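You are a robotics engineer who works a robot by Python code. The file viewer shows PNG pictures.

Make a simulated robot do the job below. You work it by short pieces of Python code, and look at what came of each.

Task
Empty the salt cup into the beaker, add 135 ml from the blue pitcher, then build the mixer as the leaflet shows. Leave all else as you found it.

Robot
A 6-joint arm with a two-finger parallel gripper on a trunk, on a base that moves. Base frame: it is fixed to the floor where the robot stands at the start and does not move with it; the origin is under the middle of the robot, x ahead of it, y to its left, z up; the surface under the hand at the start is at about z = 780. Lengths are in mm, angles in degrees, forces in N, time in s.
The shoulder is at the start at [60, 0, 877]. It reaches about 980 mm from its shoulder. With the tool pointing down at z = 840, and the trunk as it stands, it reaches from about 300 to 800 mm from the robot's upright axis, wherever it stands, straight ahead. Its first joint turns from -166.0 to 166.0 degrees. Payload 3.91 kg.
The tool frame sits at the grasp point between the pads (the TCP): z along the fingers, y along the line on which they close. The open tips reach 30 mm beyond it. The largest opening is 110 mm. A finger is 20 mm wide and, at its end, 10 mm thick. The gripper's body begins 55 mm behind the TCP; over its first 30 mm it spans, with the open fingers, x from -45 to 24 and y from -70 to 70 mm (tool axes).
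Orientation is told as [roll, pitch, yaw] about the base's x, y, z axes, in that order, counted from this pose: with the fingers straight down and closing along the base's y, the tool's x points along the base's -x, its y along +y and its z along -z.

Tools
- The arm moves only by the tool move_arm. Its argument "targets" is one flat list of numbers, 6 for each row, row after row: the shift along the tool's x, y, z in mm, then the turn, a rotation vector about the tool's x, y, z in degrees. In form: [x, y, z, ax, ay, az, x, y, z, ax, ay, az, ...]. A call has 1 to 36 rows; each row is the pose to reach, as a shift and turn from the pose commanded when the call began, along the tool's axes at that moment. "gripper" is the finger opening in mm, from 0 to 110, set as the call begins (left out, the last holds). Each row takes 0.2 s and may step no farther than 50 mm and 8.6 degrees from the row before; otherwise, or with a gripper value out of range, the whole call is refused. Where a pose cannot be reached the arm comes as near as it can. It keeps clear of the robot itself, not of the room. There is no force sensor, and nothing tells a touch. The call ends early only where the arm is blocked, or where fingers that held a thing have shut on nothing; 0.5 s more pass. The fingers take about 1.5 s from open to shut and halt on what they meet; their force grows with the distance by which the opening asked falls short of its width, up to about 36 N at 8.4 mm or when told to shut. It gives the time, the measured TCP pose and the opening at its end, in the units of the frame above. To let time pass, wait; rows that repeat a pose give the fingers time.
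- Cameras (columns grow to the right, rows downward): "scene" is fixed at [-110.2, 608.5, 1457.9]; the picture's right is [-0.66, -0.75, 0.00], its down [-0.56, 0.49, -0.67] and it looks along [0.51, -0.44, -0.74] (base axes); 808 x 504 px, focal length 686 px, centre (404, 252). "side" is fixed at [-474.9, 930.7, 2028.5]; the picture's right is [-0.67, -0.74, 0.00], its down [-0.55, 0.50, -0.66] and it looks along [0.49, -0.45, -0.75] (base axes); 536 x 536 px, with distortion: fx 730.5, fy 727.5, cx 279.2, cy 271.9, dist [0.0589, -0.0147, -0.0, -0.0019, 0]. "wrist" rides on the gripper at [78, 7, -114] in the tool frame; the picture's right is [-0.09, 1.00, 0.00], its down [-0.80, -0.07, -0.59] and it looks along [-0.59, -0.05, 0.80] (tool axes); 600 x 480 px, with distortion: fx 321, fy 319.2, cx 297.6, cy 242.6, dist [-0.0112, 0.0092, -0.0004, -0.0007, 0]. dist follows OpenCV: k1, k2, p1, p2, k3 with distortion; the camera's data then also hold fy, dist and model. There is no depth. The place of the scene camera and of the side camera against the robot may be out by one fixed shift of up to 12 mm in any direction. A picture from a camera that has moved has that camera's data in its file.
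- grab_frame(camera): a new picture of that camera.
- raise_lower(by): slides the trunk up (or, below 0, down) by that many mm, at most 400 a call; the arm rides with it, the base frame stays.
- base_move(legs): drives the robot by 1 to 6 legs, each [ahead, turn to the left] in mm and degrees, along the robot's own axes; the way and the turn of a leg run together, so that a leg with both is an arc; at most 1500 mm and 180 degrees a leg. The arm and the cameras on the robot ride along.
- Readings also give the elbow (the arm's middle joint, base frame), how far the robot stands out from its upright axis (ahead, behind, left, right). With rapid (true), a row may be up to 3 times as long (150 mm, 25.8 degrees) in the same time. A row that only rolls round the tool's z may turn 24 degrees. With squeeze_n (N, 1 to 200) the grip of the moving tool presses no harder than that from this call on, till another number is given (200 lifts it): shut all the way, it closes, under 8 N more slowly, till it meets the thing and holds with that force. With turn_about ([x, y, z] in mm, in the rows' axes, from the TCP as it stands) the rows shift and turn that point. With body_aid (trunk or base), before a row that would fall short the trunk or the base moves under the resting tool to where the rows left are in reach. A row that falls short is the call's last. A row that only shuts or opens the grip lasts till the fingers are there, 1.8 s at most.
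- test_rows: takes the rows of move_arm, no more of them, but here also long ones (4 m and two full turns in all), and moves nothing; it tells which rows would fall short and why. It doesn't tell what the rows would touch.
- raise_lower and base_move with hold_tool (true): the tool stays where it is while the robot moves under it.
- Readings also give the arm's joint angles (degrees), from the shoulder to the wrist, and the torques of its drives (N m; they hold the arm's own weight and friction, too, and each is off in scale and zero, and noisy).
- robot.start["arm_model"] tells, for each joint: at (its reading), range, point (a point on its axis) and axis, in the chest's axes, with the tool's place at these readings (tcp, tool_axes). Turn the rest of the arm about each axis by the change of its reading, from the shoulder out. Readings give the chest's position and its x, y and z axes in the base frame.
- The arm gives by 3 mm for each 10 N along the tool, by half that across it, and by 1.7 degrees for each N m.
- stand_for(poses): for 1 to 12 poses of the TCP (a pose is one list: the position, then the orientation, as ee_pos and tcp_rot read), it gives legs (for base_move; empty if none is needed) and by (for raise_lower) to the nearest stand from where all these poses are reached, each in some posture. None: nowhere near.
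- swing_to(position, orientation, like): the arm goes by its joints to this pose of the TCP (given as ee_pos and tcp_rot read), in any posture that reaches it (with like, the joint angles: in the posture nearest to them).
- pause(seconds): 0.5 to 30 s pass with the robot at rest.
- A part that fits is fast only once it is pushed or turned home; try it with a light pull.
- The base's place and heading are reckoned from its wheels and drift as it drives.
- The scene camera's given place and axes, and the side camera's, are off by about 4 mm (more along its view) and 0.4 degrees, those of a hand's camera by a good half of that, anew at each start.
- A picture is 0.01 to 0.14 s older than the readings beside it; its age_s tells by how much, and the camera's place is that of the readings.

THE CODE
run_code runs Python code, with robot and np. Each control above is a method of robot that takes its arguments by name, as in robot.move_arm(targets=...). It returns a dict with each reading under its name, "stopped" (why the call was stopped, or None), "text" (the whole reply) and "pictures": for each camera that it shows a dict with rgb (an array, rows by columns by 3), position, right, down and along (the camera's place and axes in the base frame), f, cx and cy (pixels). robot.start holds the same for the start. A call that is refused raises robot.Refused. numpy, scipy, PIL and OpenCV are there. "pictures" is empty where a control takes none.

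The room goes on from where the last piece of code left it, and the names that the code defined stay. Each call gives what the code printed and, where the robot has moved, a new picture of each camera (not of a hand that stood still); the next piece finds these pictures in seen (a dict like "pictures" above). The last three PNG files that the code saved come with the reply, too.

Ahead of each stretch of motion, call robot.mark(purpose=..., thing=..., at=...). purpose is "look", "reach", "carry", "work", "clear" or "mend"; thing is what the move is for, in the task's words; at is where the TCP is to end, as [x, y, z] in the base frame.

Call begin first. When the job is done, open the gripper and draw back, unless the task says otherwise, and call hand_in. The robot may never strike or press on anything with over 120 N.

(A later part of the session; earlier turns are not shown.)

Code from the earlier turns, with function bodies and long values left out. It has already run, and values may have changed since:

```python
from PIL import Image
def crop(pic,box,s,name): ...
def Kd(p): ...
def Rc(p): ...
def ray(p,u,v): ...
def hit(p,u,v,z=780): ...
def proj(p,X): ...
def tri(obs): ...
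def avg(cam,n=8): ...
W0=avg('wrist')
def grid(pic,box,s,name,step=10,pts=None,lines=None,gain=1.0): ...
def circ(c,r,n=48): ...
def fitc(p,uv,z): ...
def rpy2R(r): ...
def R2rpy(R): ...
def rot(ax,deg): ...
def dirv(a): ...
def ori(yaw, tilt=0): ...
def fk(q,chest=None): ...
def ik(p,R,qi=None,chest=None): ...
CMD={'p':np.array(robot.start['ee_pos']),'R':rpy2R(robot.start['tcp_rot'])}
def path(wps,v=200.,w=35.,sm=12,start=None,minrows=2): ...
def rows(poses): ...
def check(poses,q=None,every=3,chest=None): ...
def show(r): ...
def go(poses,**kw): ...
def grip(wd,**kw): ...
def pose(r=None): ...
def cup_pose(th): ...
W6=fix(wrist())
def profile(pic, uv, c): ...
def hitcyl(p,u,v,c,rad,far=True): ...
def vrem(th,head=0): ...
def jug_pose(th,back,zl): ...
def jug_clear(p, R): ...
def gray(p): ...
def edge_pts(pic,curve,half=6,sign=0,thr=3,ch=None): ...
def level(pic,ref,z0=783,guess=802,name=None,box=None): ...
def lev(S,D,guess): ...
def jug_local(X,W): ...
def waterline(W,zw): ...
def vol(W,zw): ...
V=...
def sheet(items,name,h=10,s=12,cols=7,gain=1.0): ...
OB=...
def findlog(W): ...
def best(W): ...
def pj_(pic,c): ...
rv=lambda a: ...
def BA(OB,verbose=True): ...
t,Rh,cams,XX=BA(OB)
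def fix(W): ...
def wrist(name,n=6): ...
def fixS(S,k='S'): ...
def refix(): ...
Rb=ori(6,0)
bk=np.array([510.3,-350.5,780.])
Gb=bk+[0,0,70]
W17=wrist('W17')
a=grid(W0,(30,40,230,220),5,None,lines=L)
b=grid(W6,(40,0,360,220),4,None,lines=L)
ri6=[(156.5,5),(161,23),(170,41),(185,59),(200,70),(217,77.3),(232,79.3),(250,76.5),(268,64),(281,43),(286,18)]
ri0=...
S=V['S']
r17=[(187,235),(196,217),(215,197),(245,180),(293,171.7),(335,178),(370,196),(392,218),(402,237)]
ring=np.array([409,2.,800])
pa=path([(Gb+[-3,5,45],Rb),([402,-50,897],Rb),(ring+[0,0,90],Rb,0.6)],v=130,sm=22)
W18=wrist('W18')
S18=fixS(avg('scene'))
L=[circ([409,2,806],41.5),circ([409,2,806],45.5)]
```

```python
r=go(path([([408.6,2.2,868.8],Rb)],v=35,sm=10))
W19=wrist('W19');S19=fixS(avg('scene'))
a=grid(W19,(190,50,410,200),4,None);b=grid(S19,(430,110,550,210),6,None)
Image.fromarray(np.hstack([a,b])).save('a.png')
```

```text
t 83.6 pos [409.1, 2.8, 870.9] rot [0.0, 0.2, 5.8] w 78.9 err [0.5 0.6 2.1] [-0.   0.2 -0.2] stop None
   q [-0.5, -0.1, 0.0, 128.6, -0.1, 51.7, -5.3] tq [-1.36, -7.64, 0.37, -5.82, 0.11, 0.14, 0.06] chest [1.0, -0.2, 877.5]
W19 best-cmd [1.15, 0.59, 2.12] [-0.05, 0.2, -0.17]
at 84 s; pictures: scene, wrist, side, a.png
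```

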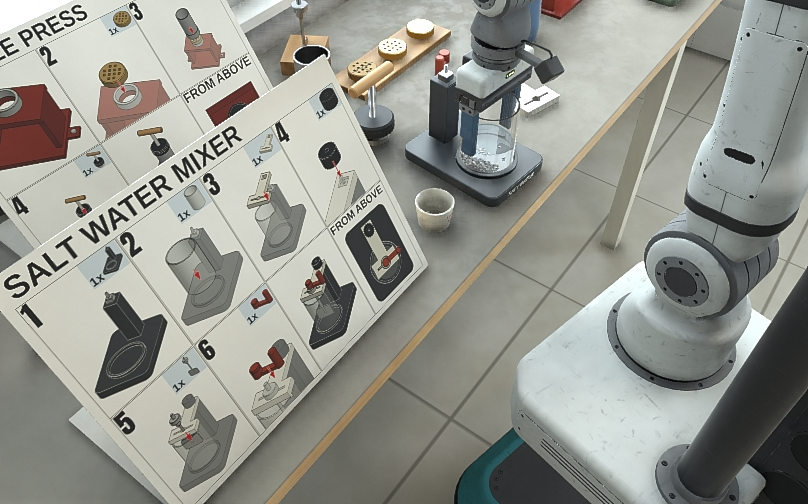

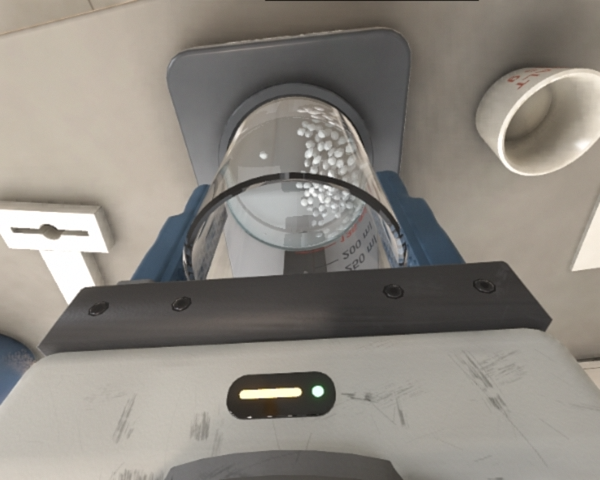

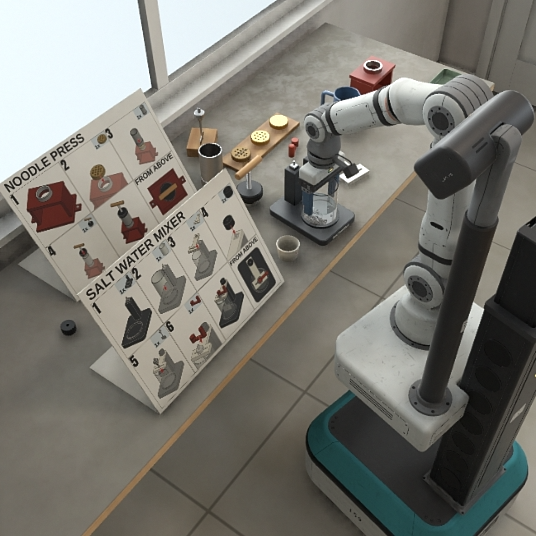

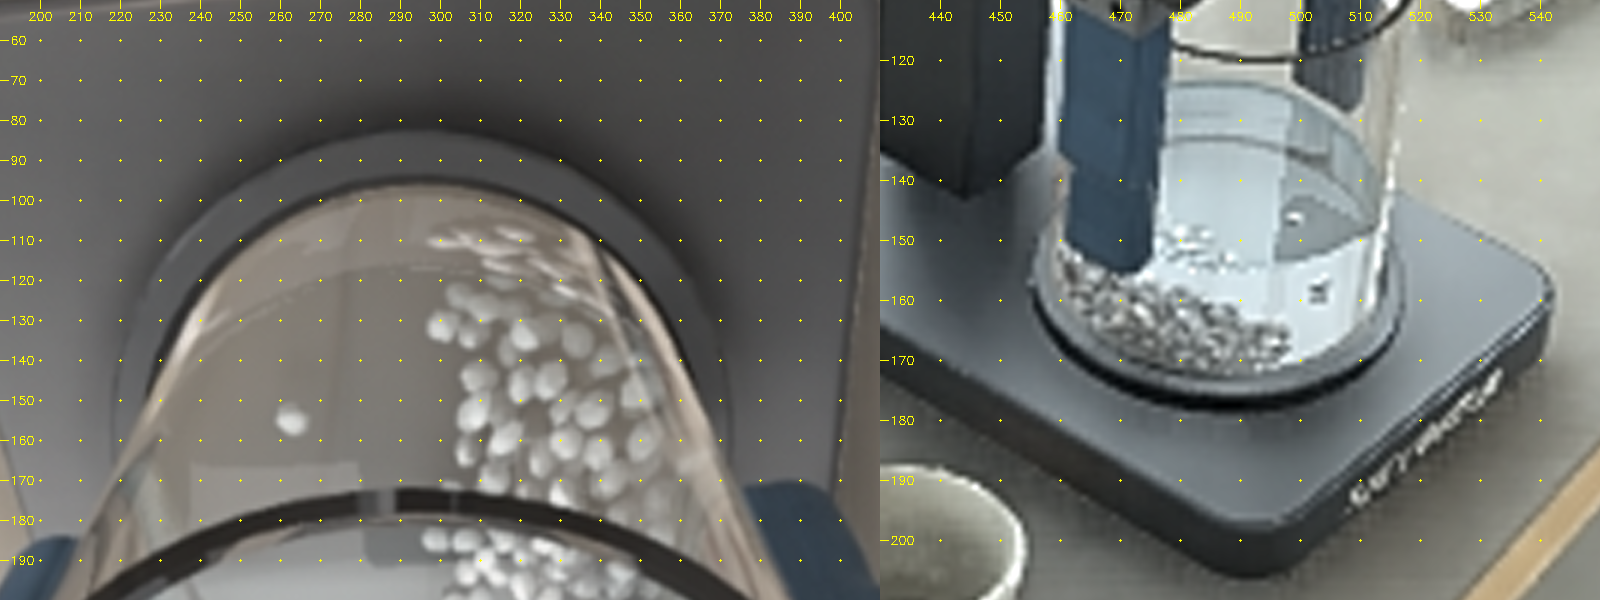

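```python
tgt=np.array([428,-8,955.])
robot.mark(purpose='clear',thing='beaker',at=list(tgt))
r=grip(100)
r=go(path([([409,2,942],Rb),(tgt,ori(5,0))],v=160,sm=8))
W20=wrist('W20');S20=fixS(avg('scene',12))
grid(W20,(240,170,400,285),9,'a.png')
```

```text
t 84.4 pos [409.5, 2.7, 868.8] rot [0.0, 0.2, 5.8] w 99.6 err [0.9 0.5 0. ] [-0.   0.2 -0.2] stop None
   q [-0.6, 0.0, 0.0, 128.8, -0.1, 51.3, -5.3] tq [-0.22, -9.12, 0.49, -7.45, -0.01, -0.02, 0.02] chest [1.1, -0.1, 877.3]
t 85.8 pos [428.3, -7.6, 956.6] rot [0.0, 0.0, 5.1] w 99.6 err [0.3 0.4 1.6] [0.  0.  0.1] stop None
   q [1.2, -3.2, 0.0, 117.3, 0.0, 65.9, -6.3] tq [-0.21, -8.05, 0.18, -7.92, -0.16, -0.07, 0.02] chest [1.1, -0.1, 877.3]
W20 best-cmd [0.93, 0.49, 1.03] [0.0, 0.0, 0.1]
at 86 s; pictures: scene, wrist, side, a.png
```

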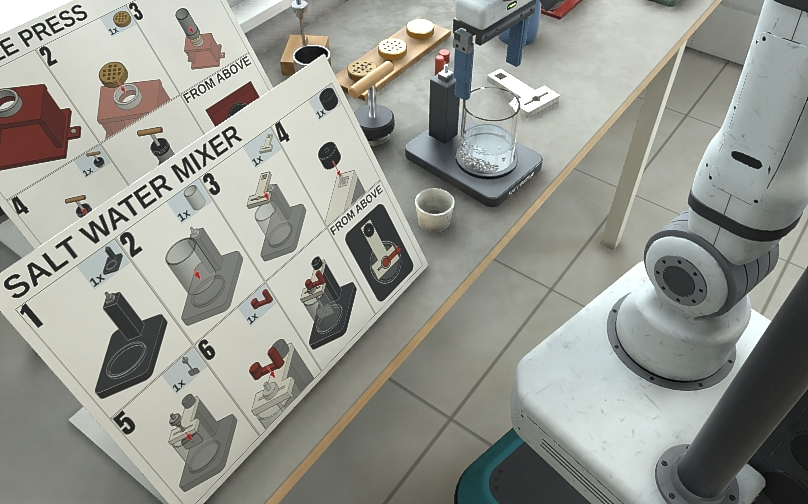

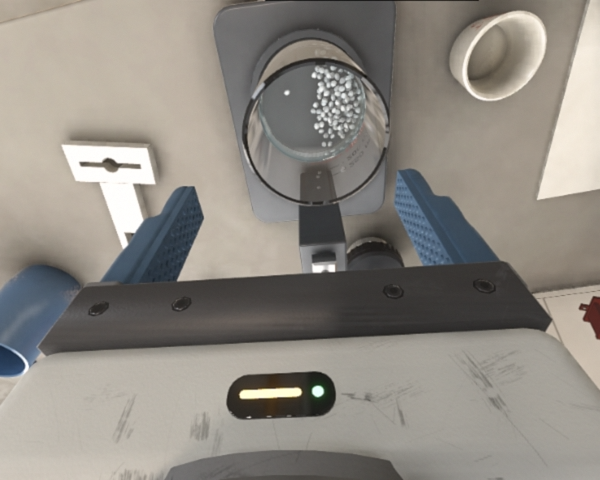

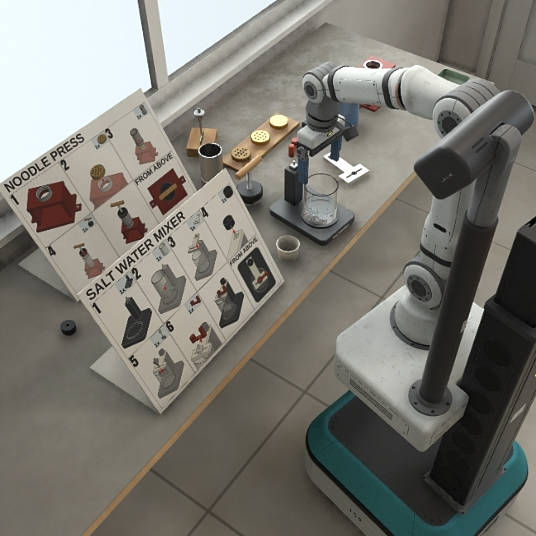

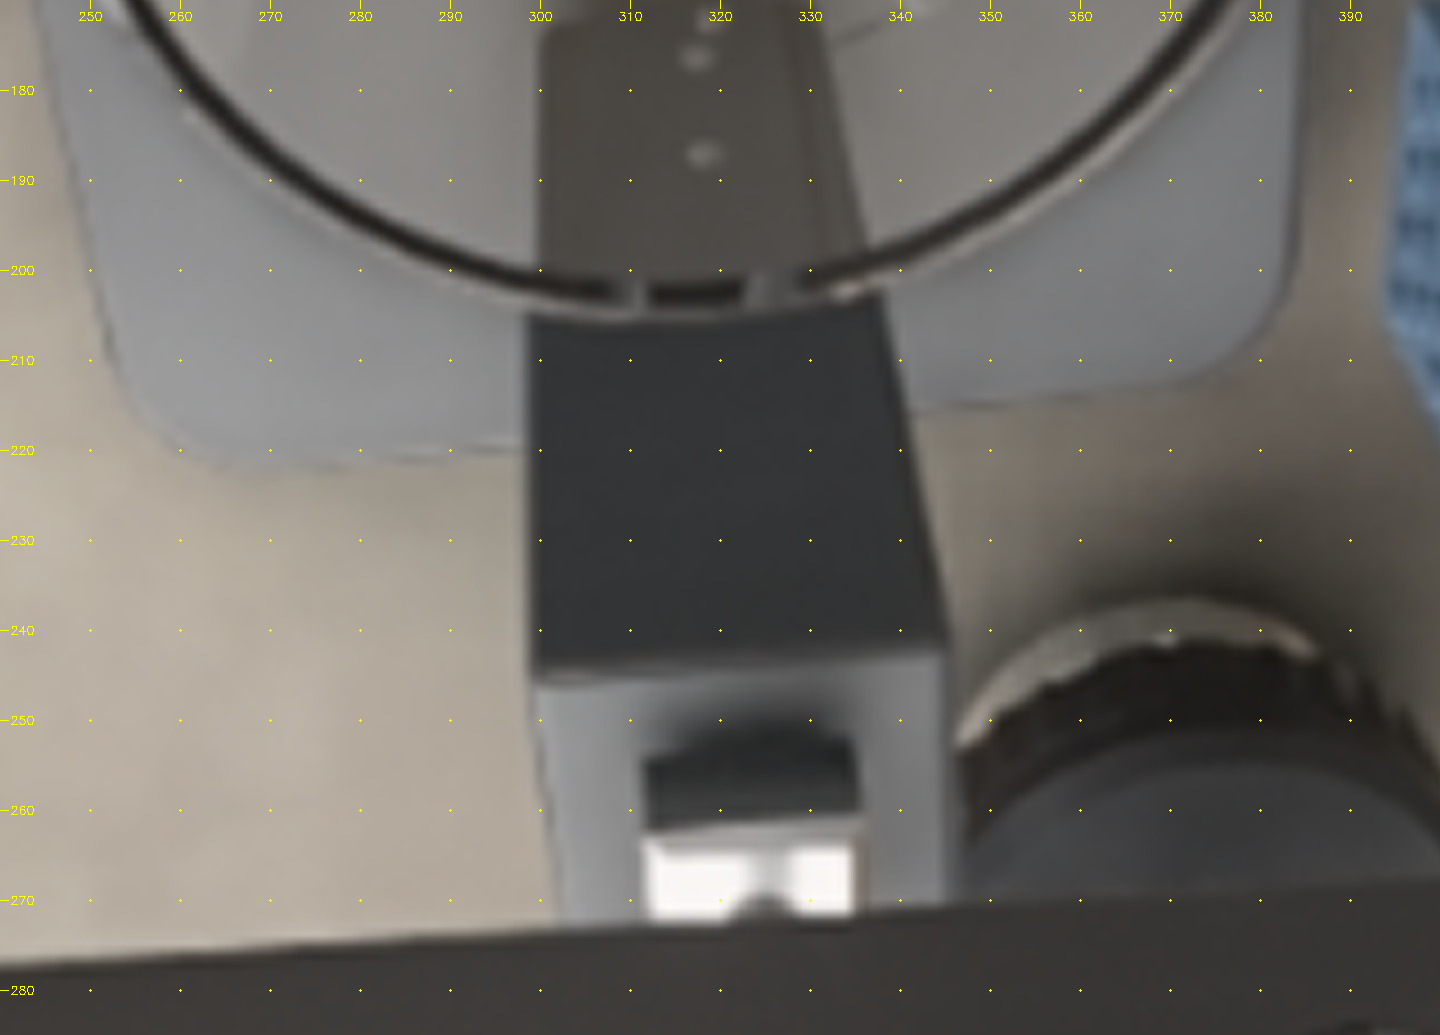

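```python
XX['A5']=np.array([450.3,-216.5,791]);XX['A6']=np.array([486,-218,791])
it=[]
for vn in('W16','W17','W18','W19','W20'):
    for n in('A1','A2','A3','A4','A5','A6'):
        u,v=proj(V[vn],XX[n])
        if 3<u<597 and 3<v<275: it.append((n,vn,round(u,1),round(v,1)))
it+=[('P1','W20',299,244.5),('P2','W20',345.3,241.5),('P1','W6',76,125),('P2','W6',132.5,167.5),('T1','W20',311.5,262.5),('T2','W20',336,260.7),('T1','W6',75,153.5),('T2','W6',106,174.5),('B1','W20',311.3,254.3),('B2','W20',334.7,252.5),('B1','W6',83,146),('B2','W6',112.5,165.5)]
sheet(it,'a.png')
grid(W17,(480,40,600,280),5,'b.png')
```

```text
at 86 s; pictures: a.png, b.png
```

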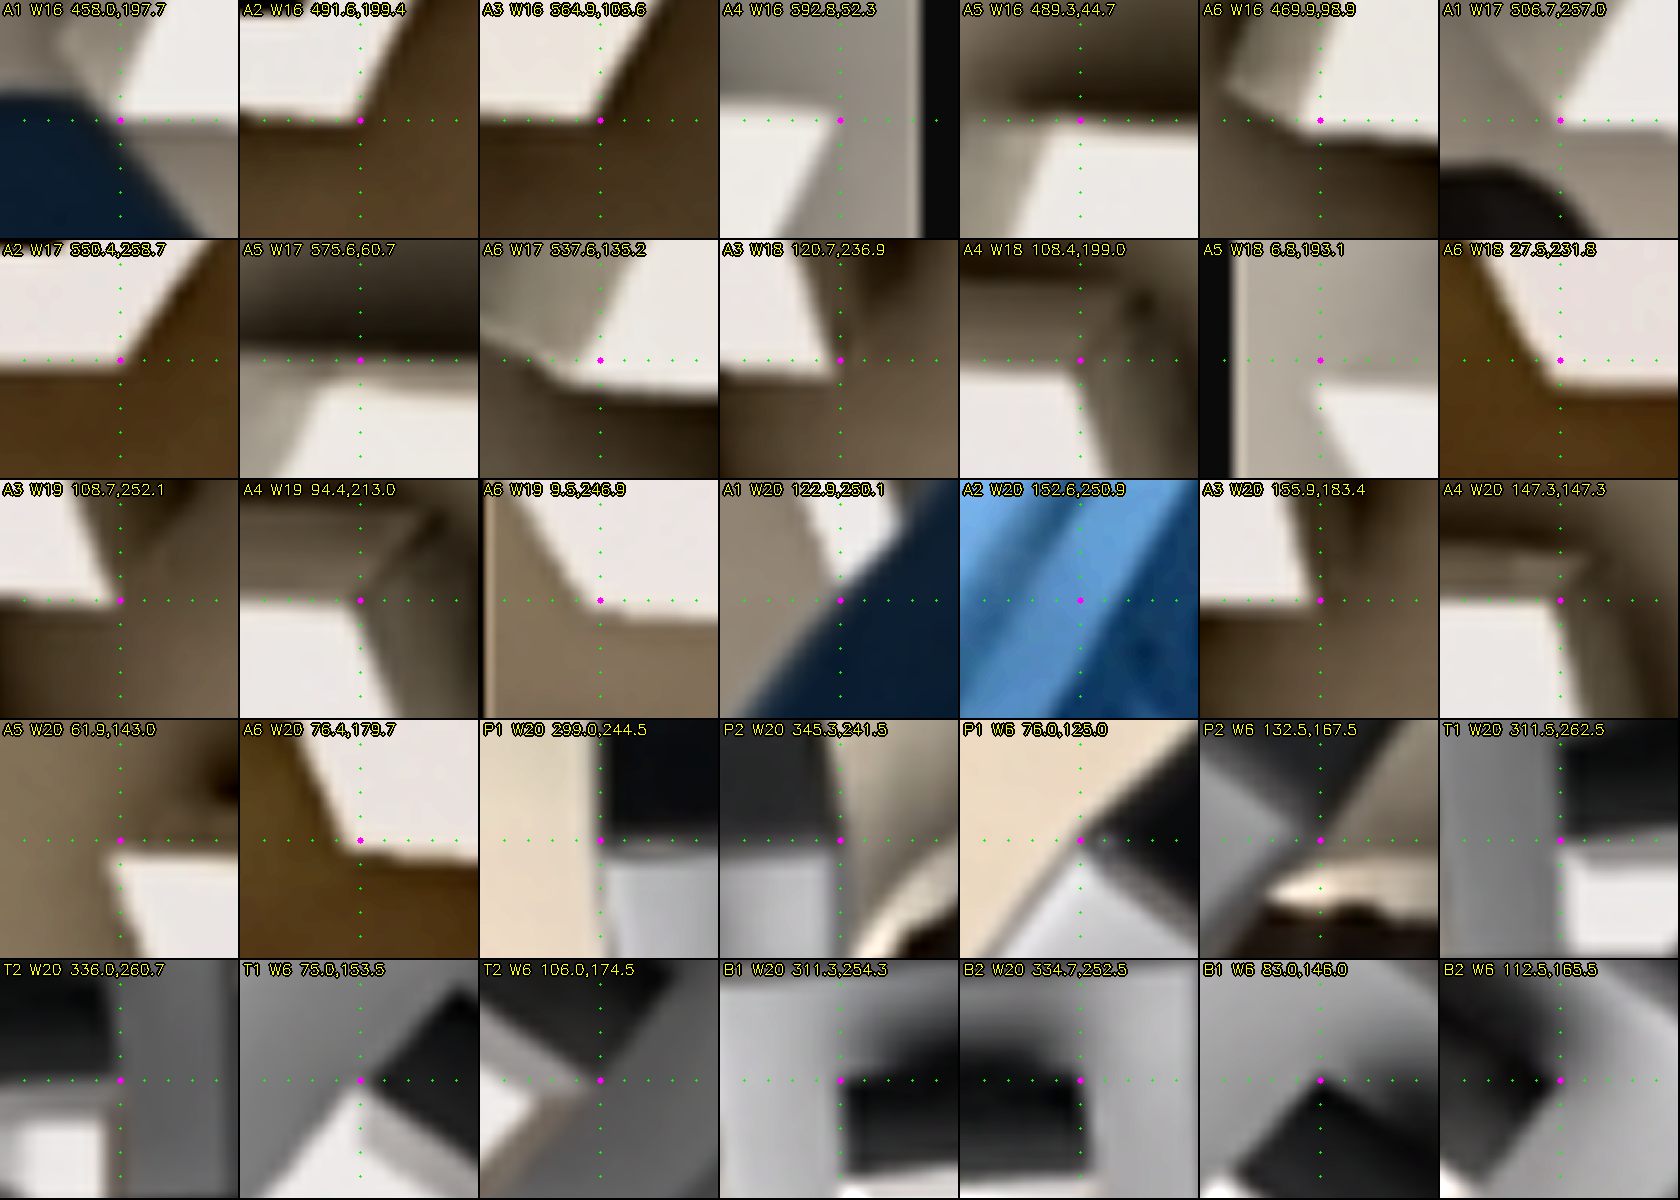

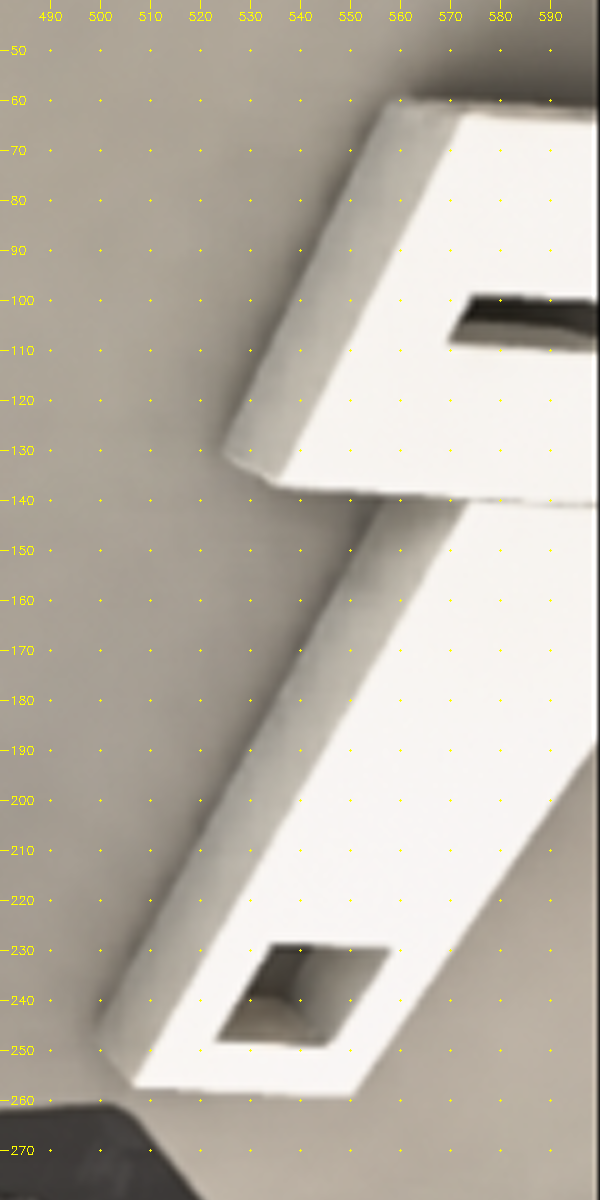

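```python
OB+=[('A1','W16',457.5,197.9),('A2','W16',491.3,199.8),('A3','W16',564.3,105.7),('A4','W16',592.8,51.3),('A5','W16',487.1,45),('A6','W16',468.2,99.9),
('A1','W17',506.3,257.6),('A2','W17',550.4,259.5),('A5','W17',572.6,62.7),('A6','W17',534.9,137.1),
('A3','W18',120.3,238.5),('A4','W18',107.7,200.3),('A5','W18',5.9,195),('A6','W18',26.9,233.9),
('A3','W19',108.4,252.8),('A4','W19',93.7,213.8),('A6','W19',8.8,248),
('A3','W20',155.3,183.9),('A4','W20',146.5,147.5),('A5','W20',60.7,144.2),('A6','W20',75,180.9),
('A5','S',559.5,95.3),('A6','S',544.3,84.9),
('P1','W20',299,244.8),('P2','W20',345.3,241.8),('P1','W6',76.2,124.5),('P2','W6',132.5,167.3),('P1','S',460.5,79),('P2','S',446.8,87.5),
('T1','W20',311.5,262.5),('T2','W20',336,260.7),('T1','W6',75.5,153.9),('T2','W6',105.5,175.2),('B1','W20',311.4,254.3),('B2','W20',334.7,252.5),('B1','W6',83,146),('B2','W6',112.5,165.5),
('H1','W17',534,228.7),('H2','W17',558.5,229.8),('H3','W17',546,249.6),('H4','W17',522.7,248.5)]
OBh=[o for o in OB if o[0][0]=='H'];OB=[o for o in OB if o[0][0]!='H' and o[1]!='W11' and o[0]!='brd1']
t,Rh,cams,XX=BA(OB);HE={'t':t,'R':Rh};refix()
Hh=np.array([hit(W17,u,v,XX['A1'][2]) for n,vn,u,v in OBh]);print(Hh,Hh.mean(0))
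```

```text
t [  78.5     7.77 -116.93] rot [-0.02  0.15  0.25] fing [-0.25  0.99  0.23] sd [0.51 0.29 0.58 0.07 0.12 0.06] rms px 0.1804350976391666 fing res [-0.09  0.03  0.22  0.32  0.15 -0.28 -0.2   0.07  0.1   0.17 -0.12  0.06]
S [ 8.72  1.6   6.48 -0.1  -0.09  0.02]
W0 [ 0.11 -0.04  0.09 -0.02 -0.01  0.02]
W10 [-0.02 -0.24  0.26 -0.    0.02 -0.06]
W14 [ 0.17  0.09 -0.1   0.01 -0.03  0.06]
W16 [ 0.06  0.26 -0.04  0.02  0.   -0.  ]
W17 [-0.2   0.    0.03 -0.    0.01  0.  ]
W18 [-0.34 -0.02 -0.23  0.01  0.02 -0.02]
W19 [ 0.   -0.02  0.08 -0.01 -0.01  0.  ]
W20 [ 0.05  0.18 -0.03  0.02 -0.    0.01]
W3 [-0.09 -0.03 -0.08 -0.01  0.01  0.  ]
W5 [ 0.4  -0.16  0.12 -0.02 -0.03  0.01]
W6 [-0.02 -0.07 -0.07  0.   -0.01 -0.  ]
W7 [ 0.29  0.19  0.03  0.02 -0.02 -0.02]
W8 [-0.45 -0.14 -0.08 -0.01  0.01  0.02]
A1 [ 571.23 -201.03  791.63]
A2 [ 572.8  -168.64  790.91]
A3 [ 489.57 -143.41  791.15]
A4 [ 453.69 -142.07  790.92]
A5 [ 450.8  -217.86  790.76]
A6 [ 486.65 -219.45  791.02]
B1 [486.77   3.24 902.4 ]
B2 [494.63  20.77 890.39]
P1 [479.57  -5.37 901.23]
P2 [475.72  25.47 902.75]
T1 [491.58   3.5  905.41]
T2 [486.39  19.37 909.58]
bolt [ 673.03 -399.06  787.39]
brd2 [666.46  28.09 790.98]
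hdl [ 641.07 -119.26  814.47]
hub [ 667.08 -155.9   797.69]
tab [ 682.18 -387.36  784.75]
[[ 546.6 -192.9  791.6]
 [ 547.2 -176.3  791.6]
 [ 563.7 -176.6  791.6]
 [ 563.1 -193.1  791.6]] [ 555.1 -184.7  791.6]
at 86 s; pictures: none, as the robot has not moved
```

```python
Ra=ori(-2.3,0);hole0=np.array([555.4,-184.6,791.1]);Ga=hole0-dirv(-2.3)*27;Ga[2]=812.3
robot.mark(purpose='reach',thing='mixer arm',at=list(Ga))
r=go(path([([452,-90,948],ori(2,0)),(Ga+[0,0,40],Ra),(Ga,Ra,0.4)],v=200,sm=14),gripper=54)
W21=wrist('W21')
r=grip(0,squeeze_n=200)
W22=wrist('W22')
grid(W22,(180,40,430,285),5,'a.png')
```

```text
t 88.6 pos [528.6, -183.7, 811.8] rot [-0.1, 0.1, -2.2] w 54.5 err [ 0.2 -0.2 -0.5] [-0.1  0.1  0.1] stop None
   q [21.4, 23.8, 0.0, 106.5, -0.1, 49.7, -19.2] tq [-0.54, -16.89, 0.33, -6.98, -0.07, -0.12, 0.01] chest [1.1, -0.1, 877.4]
W21 best-cmd [0.0, -0.59, -0.52] [-0.08, 0.07, 0.13]
t 89.4 pos [528.8, -183.7, 811.6] rot [-0.1, 0.0, -2.2] w 31.0 err [ 0.4 -0.2 -0.7] [-0.1  0.   0.1] stop None
   q [21.4, 23.8, 0.0, 106.5, -0.1, 49.6, -19.2] tq [-0.16, -16.4, 0.54, -6.86, 0.0, -0.16, -0.02] chest [1.1, -0.1, 877.4]
W22 best-cmd [0.31, -0.63, -0.61] [-0.1, -0.03, 0.13]
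at 89 s; pictures: scene, wrist, side, a.png
```

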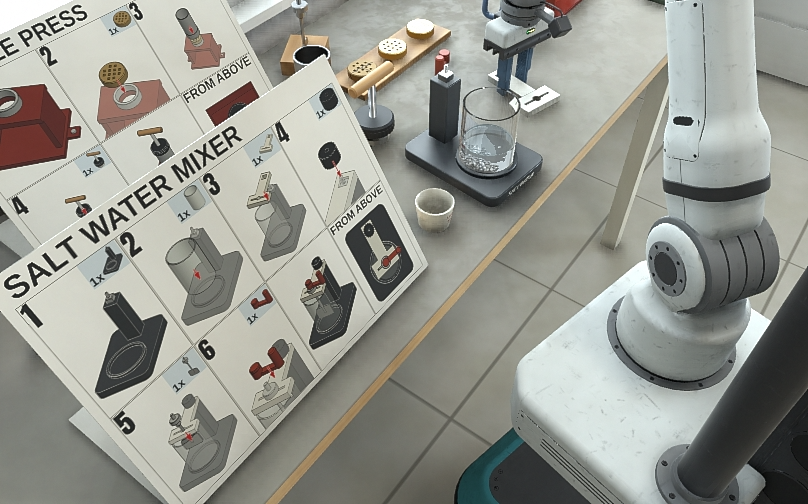

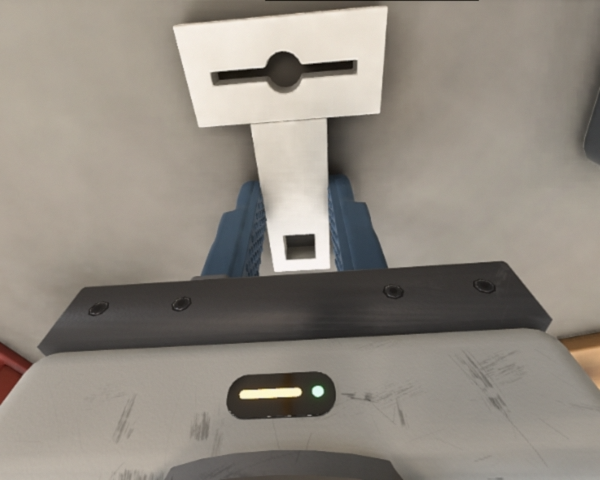

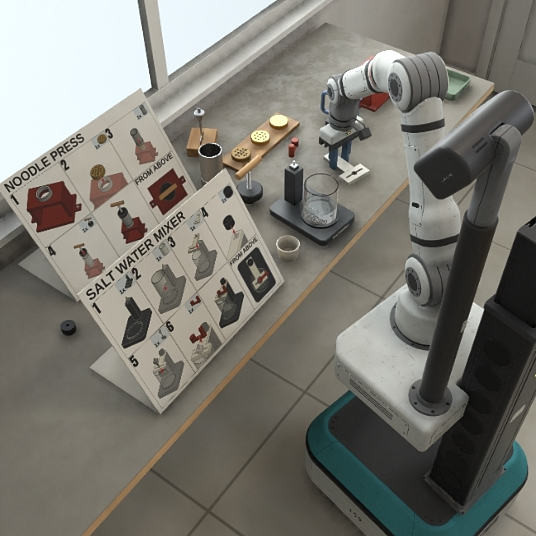

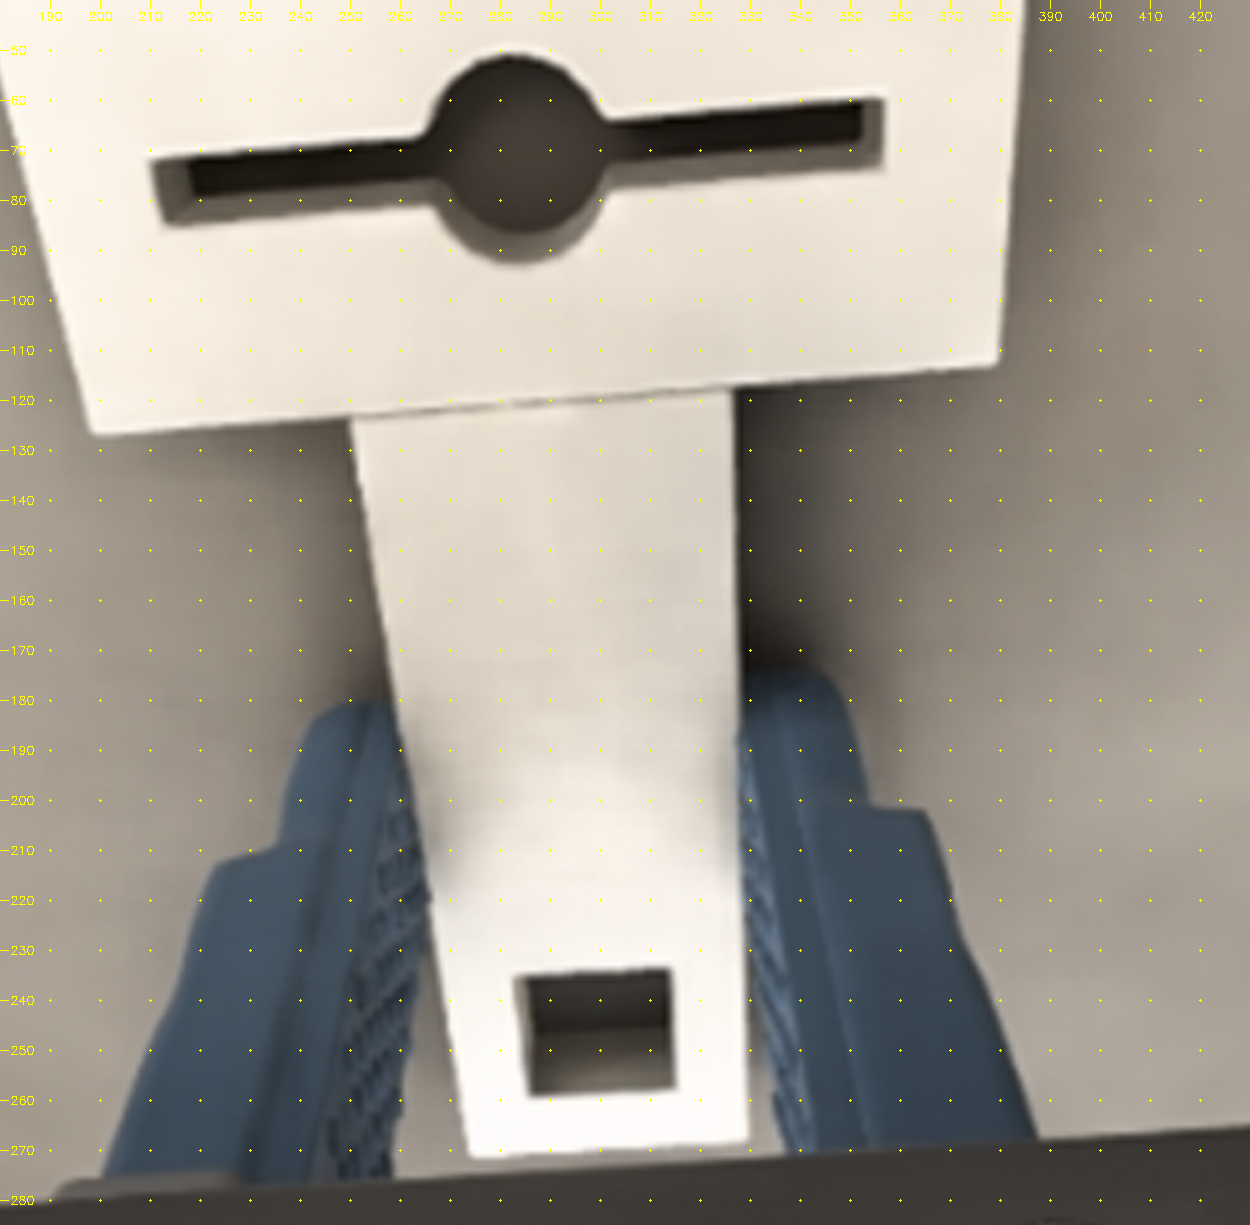

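```python
def intool(W,X): p,R=W['best'];return (np.array(X)-p)@R
def toolray(u,v,zt):
    W=W22;o,d=ray(W,u,v);p,R=W['best'];o=R.T@(o-p);d=R.T@d;return o+d*(zt-o[2])/d[2]
zt=W22['best'][0][2]-791.1
hc=np.array([toolray(u,v,zt) for u,v in[(282.5,235),(314.3,233.2),(315.6,257.8),(285.6,259.5)]])
sc=np.array([toolray(u,v,zt) for u,v in[(209.5,71.7),(357,59),(357,74),(212.7,85.6)]])
with np.printoptions(precision=2): print(zt,hc,hc.mean(0),sc,sc.mean(0),[toolray(u,v,zt) for u,v in[(283,50.5),(284,93)]])
print('yaw in hand',np.degrees(np.arctan2(hc.mean(0)[1]-sc.mean(0)[1],-(hc.mean(0)[0]-sc.mean(0)[0]))))
def fitline(pic,a,b,z,half=4,sign=0):
    e=edge_pts(pic,np.linspace(a,b,30),half=half,sign=sign);X=np.array([hit(pic,u,v,z) for u,v in e])[:,:2]
    c=X.mean(0);d=np.linalg.svd(X-c)[2];return c,round(np.degrees(np.arctan2(d[0,1],d[0,0]))%90,2),((X-c)@d[1]).std().round(2)
print(fitline(W20,(215,38),(248,190),800),fitline(W20,(394.5,15),(391,80),800),fitline(W20,(270,222),(295,220.3),800))
print(fitline(W18,(181,88),(207,175),800),fitline(W18,(401,62),(392.5,165),800),fitline(W18,(205,45),(375,26),800))
print(fitline(W0,(49,100),(118,210),800),fitline(W6,(335,44),(212,157),800))
for z in(901,902,903): print(z,[hit(V[v],a,b,z) for n,v,a,b in OB if n in('P1','P2','B1','B2')])
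```

```text
20.59447548057358 [[-17.7   -8.48  20.59]
 [-17.93   8.21  20.59]
 [-34.67   8.04  20.59]
 [-34.51  -8.64  20.59]] [-26.2   -0.22  20.59] [[ 61.08 -27.67  20.59]
 [ 60.66  28.45  20.59]
 [ 55.57  28.58  20.59]
 [ 56.17 -27.62  20.59]] [58.37  0.43 20.59] [array([65.71,  1.13, 20.59]), array([51.14, -0.1 , 20.59])]
yaw in hand -0.4415893628000935
(array([424.7, -60.6]), np.float64(6.55), np.float64(1.06)) (array([374.5,  62.9]), np.float64(6.35), np.float64(0.13)) (array([526.4, -20.9]), np.float64(8.85), np.float64(0.58))
(array([398.3, -63.8]), np.float64(6.11), np.float64(0.06)) (array([384.9,  63.9]), np.float64(4.9), np.float64(0.36)) (array([343.4,  -2.9]), np.float64(6.27), np.float64(0.56))
(array([433.5, -59.9]), np.float64(6.29), np.float64(0.09)) (array([418.9,  67.2]), np.float64(5.88), np.float64(0.51))
901 [array([479.7,  -5.4, 901. ]), array([477. ,  25.4, 901. ]), array([479.9,  -5.3, 901. ]), array([477.2,  26. , 901. ]), array([479.5,  -5.5, 901. ]), array([477.3,  23.7, 901. ]), array([487.9,   3.2, 901. ]), array([486.2,  19. , 901. ]), array([488.1,   3.4, 901. ]), array([485.5,  19.2, 901. ])]
902 [array([478.9,  -5.4, 902. ]), array([476.3,  25.2, 902. ]), array([479. ,  -5.3, 902. ]), array([476.4,  25.8, 902. ]), array([478.5,  -4.4, 902. ]), array([476.2,  24.8, 902. ]), array([487.1,   3.1, 902. ]), array([485.4,  18.9, 902. ]), array([487.2,   3.3, 902. ]), array([484.6,  19. , 902. ])]
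903 [array([478.2,  -5.4, 903. ]), array([475.5,  25.1, 903. ]), array([478.2,  -5.3, 903. ]), array([475.6,  25.6, 903. ]), array([477.5,  -3.3, 903. ]), array([475.2,  25.8, 903. ]), array([486.3,   3.1, 903. ]), array([484.6,  18.7, 903. ]), array([486.3,   3.3, 903. ]), array([483.8,  18.9, 903. ])]
at 89 s; pictures: none, as the robot has not moved
```

```python
ten=np.array([494.0,11.9,902.]);Ra2=ori(6.65,0);holeT=np.array([-26.2,-0.2,31.6])
seat=ten-Ra2@holeT;print(seat)
robot.mark(purpose='carry',thing='mixer arm',at=list(seat))
r=go(path([(Ga+[0,0,40],Ra),([500,-130,966],ori(2,0)),(seat+[0,-15,36],Ra2),(seat+[-0.5,0,27],Ra2,0.4)],v=190,sm=14))
W23=wrist('W23');S23=fixS(avg('scene',12))
def sq(c,a,yaw=6.25): return np.array([np.array(c)+a/np.sqrt(2)*dirv(yaw+45+90*i) for i in range(5)])
L=[sq(ten,16),sq(ten+[0,0,9],16),sq(ten,32),circ(ten+[0,0,23],3)]
a=grid(W23,(240,170,360,280),7,None,lines=L);b=grid(S23,(410,30,520,140),7,None,lines=L)
Image.fromarray(np.hstack([a,b])).save('a.png')
```

```text
[468.    9.1 933.6]
t 92.1 pos [467.8, 8.1, 961.5] rot [0.0, -0.2, 6.8] w 31.0 err [ 0.3 -1.   0.9] [ 0.  -0.2  0.1] stop None
   q [-1.2, 1.9, 0.0, 110.9, 0.0, 67.0, -5.6] tq [0.08, -9.92, 0.1, -8.85, 0.02, 0.12, -0.04] chest [1.1, -0.1, 877.4]
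W23 best-cmd [0.35, -0.56, 0.32] [0.01, -0.2, 0.15]
at 92 s; pictures: scene, wrist, side, a.png
```

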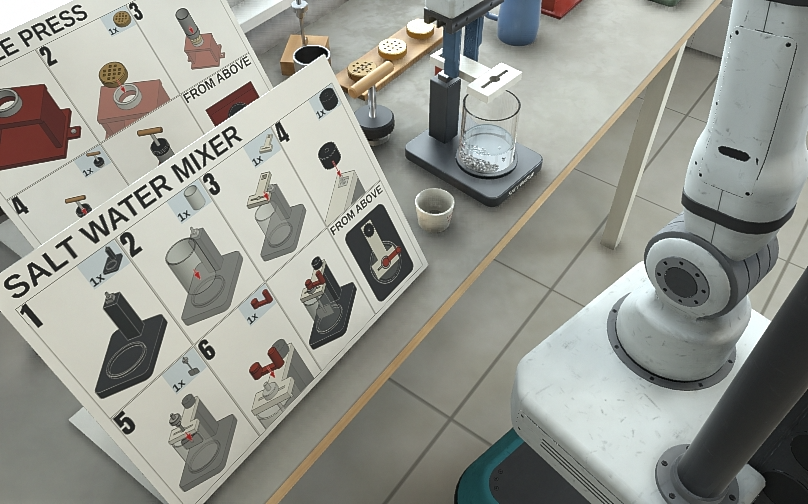

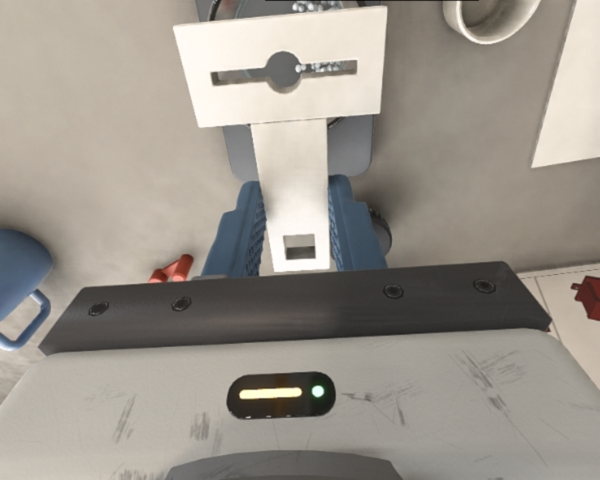

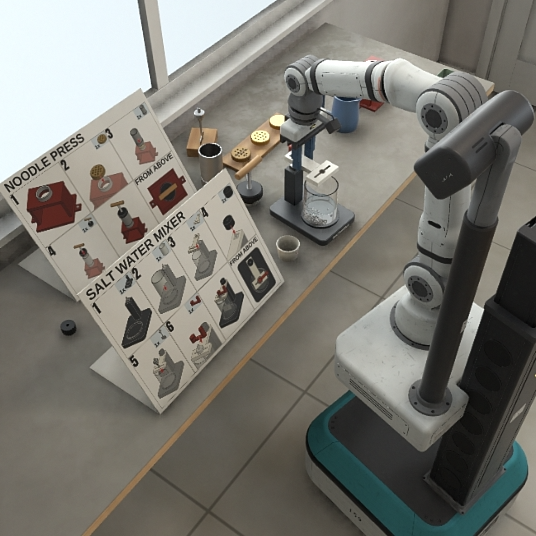

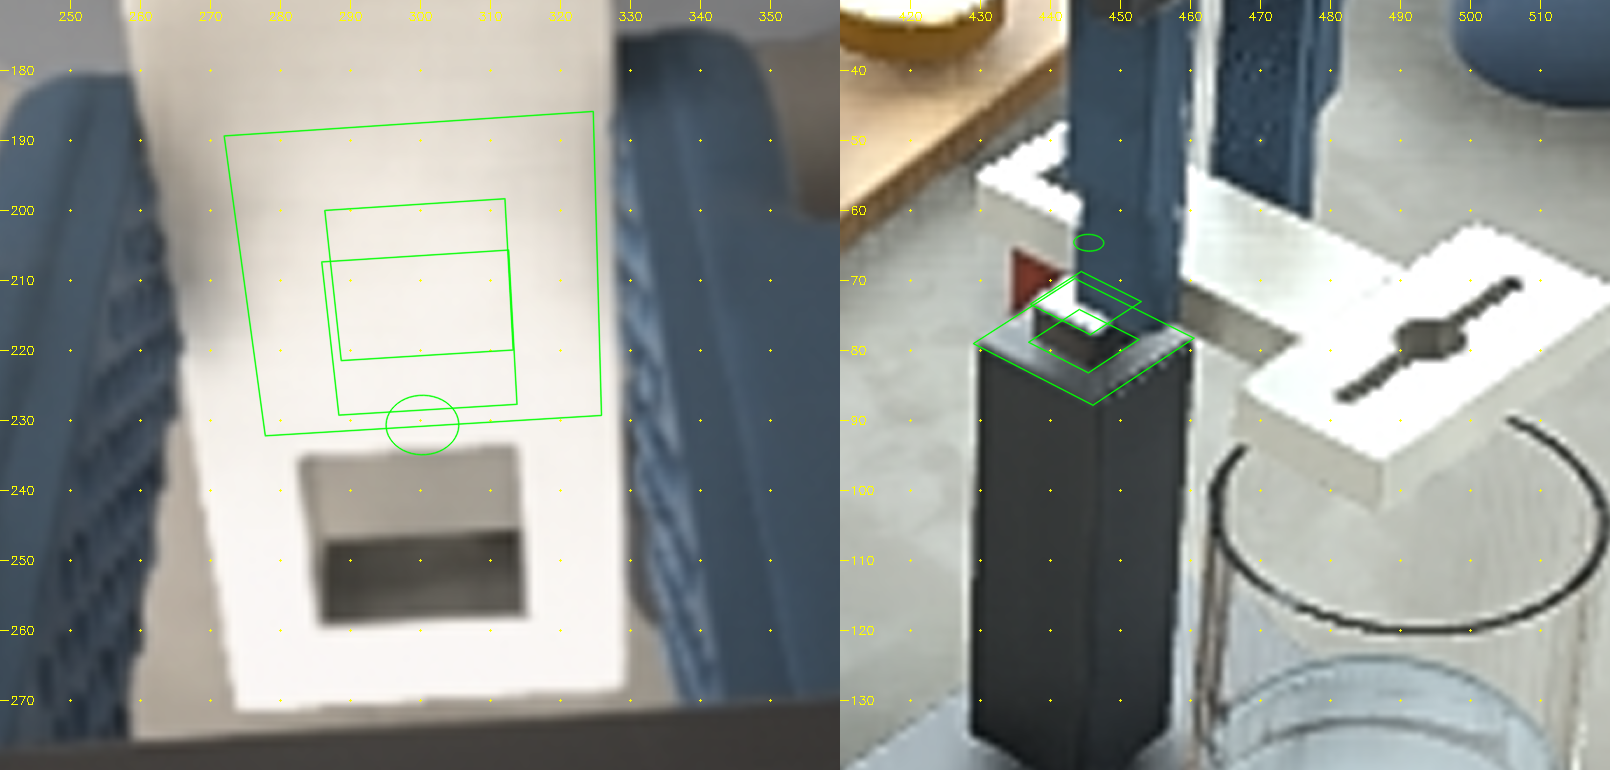

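```python
r=go(path([(seat+[-0.4,0.4,10.8],ori(6.55,0))],v=35,sm=8))
W24=wrist('W24');S24=fixS(avg('scene',12))
def armL(W):
    p,R=W['best'];c=p+R@[-26.2,-0.2,20.6];return [sq(c,32.6),sq(c-[0,0,11],32.6)]
a=grid(W24,(270,215,330,270),14,None,lines=L[3:]);b=grid(S24,(415,50,475,105),14,None,lines=armL(W24)+L[2:3])
Image.fromarray(np.hstack([a,b])).save('a.png');p,R=W24['best'];print(p+R@holeT)
```

```text
t 93.2 pos [467.1, 8.7, 945.3] rot [0.0, -0.2, 6.8] w 31.0 err [-0.5 -0.8  0.9] [ 0.  -0.2  0.2] stop None
   q [-1.3, 2.6, 0.0, 112.8, 0.0, 64.4, -5.5] tq [0.55, -8.63, 0.3, -8.57, -0.06, -0.34, -0.04] chest [0.9, -0.1, 877.4]
W24 best-cmd [-0.33, -0.3, 0.73] [0.01, -0.2, 0.25]
[493.4  12.1 913.6]
at 93 s; pictures: scene, wrist, side, a.png
```

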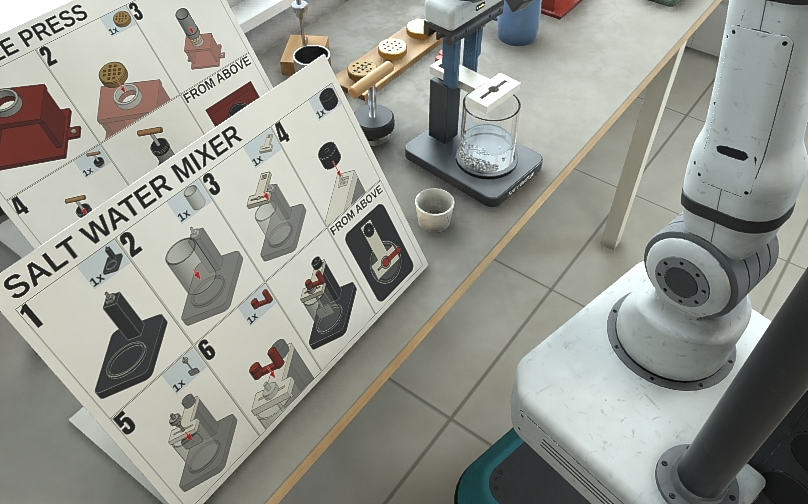

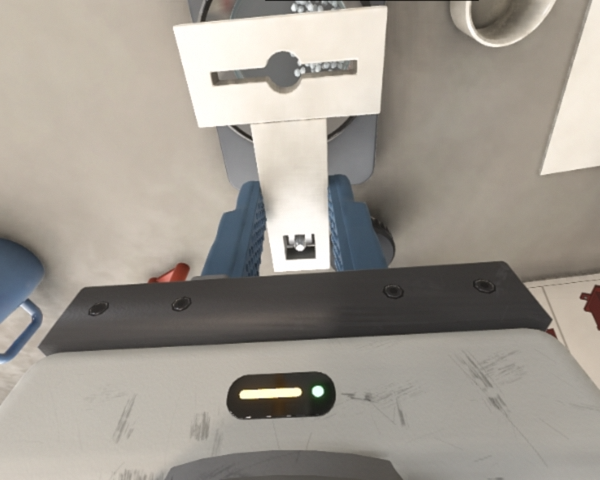

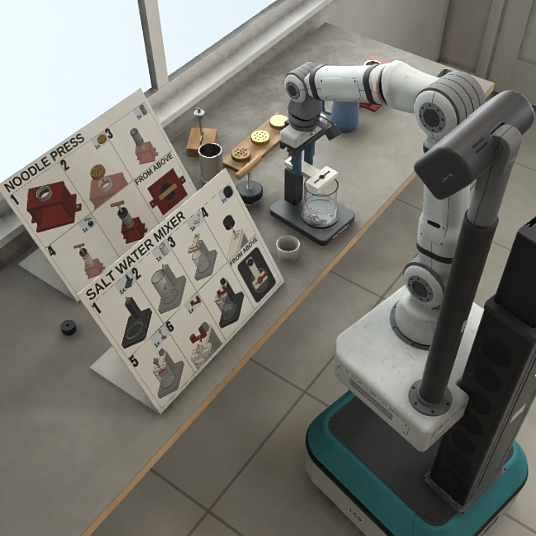

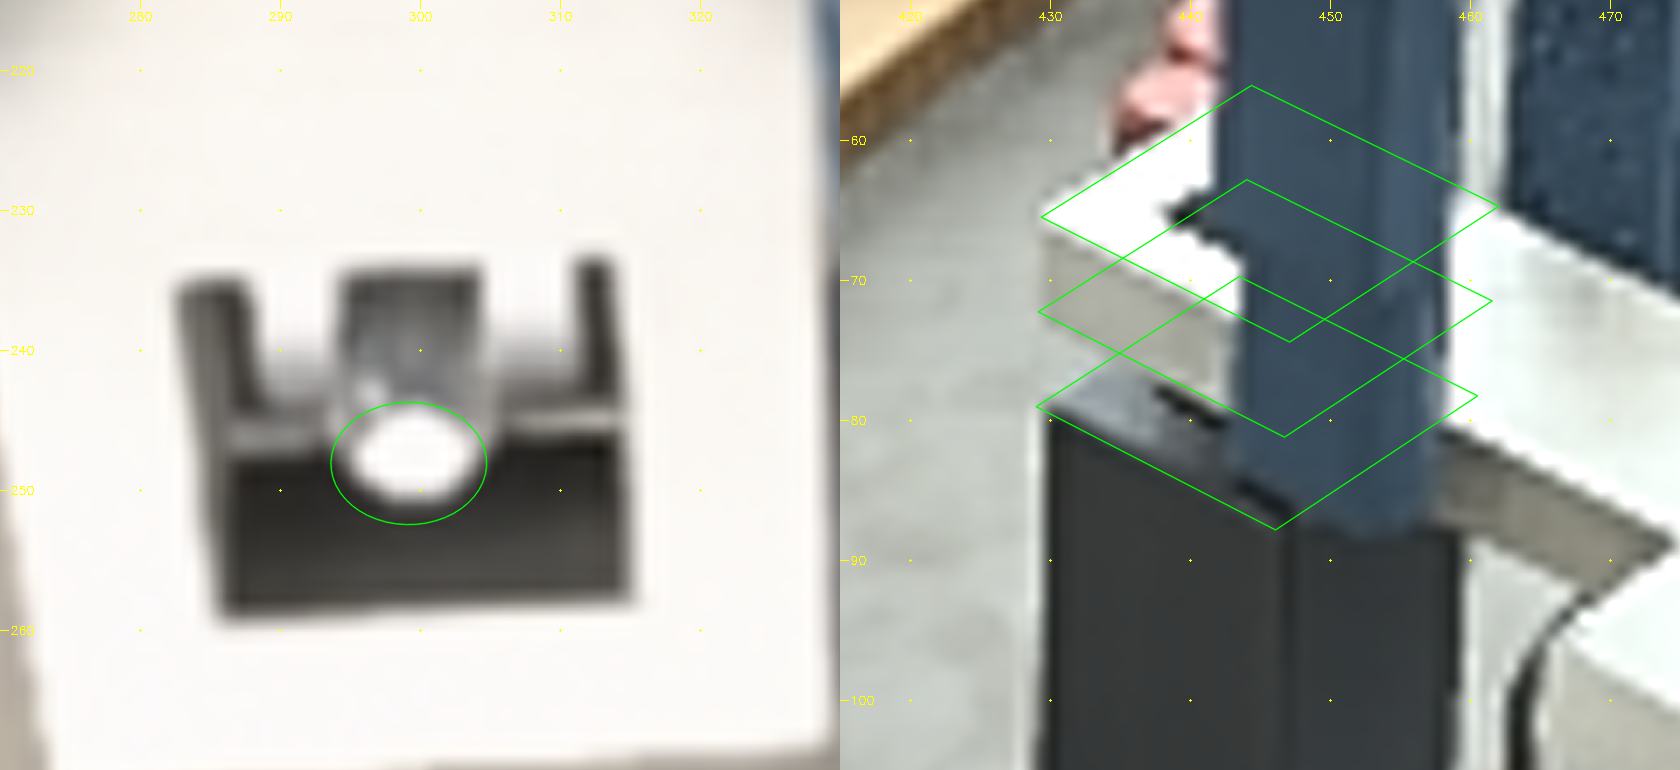

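```python
robot.mark(purpose='work',thing='mixer arm',at=list(seat))
r=go(path([(seat+[-0.2,0.4,-3],ori(6.55,0))],v=18,sm=6))
W25=wrist('W25');S25=fixS(avg('scene',12))
a=grid(W25,(270,215,330,270),14,None,lines=L[3:]);b=grid(S25,(415,55,525,132),10,None)
Image.fromarray(np.hstack([a,b])).save('a.png');p,R=W25['best'];print(p+R@holeT)
```

```text
t 94.6 pos [467.9, 7.8, 936.0] rot [-0.1, -0.3, 6.8] w 31.0 err [ 0.1 -1.7  5.4] [-0.1 -0.3  0.2] stop None
   q [-1.4, 3.1, 0.0, 113.8, -0.1, 62.7, -5.3] tq [-1.19, -5.65, 0.32, -4.84, 0.45, -0.87, -0.01] chest [-1.1, 0.9, 877.2]
W25 best-cmd [-0.96, -0.35, 4.77] [-0.07, -0.36, 0.22]
[493.   12.  903.9]
at 95 s; pictures: scene, wrist, side, a.png
```

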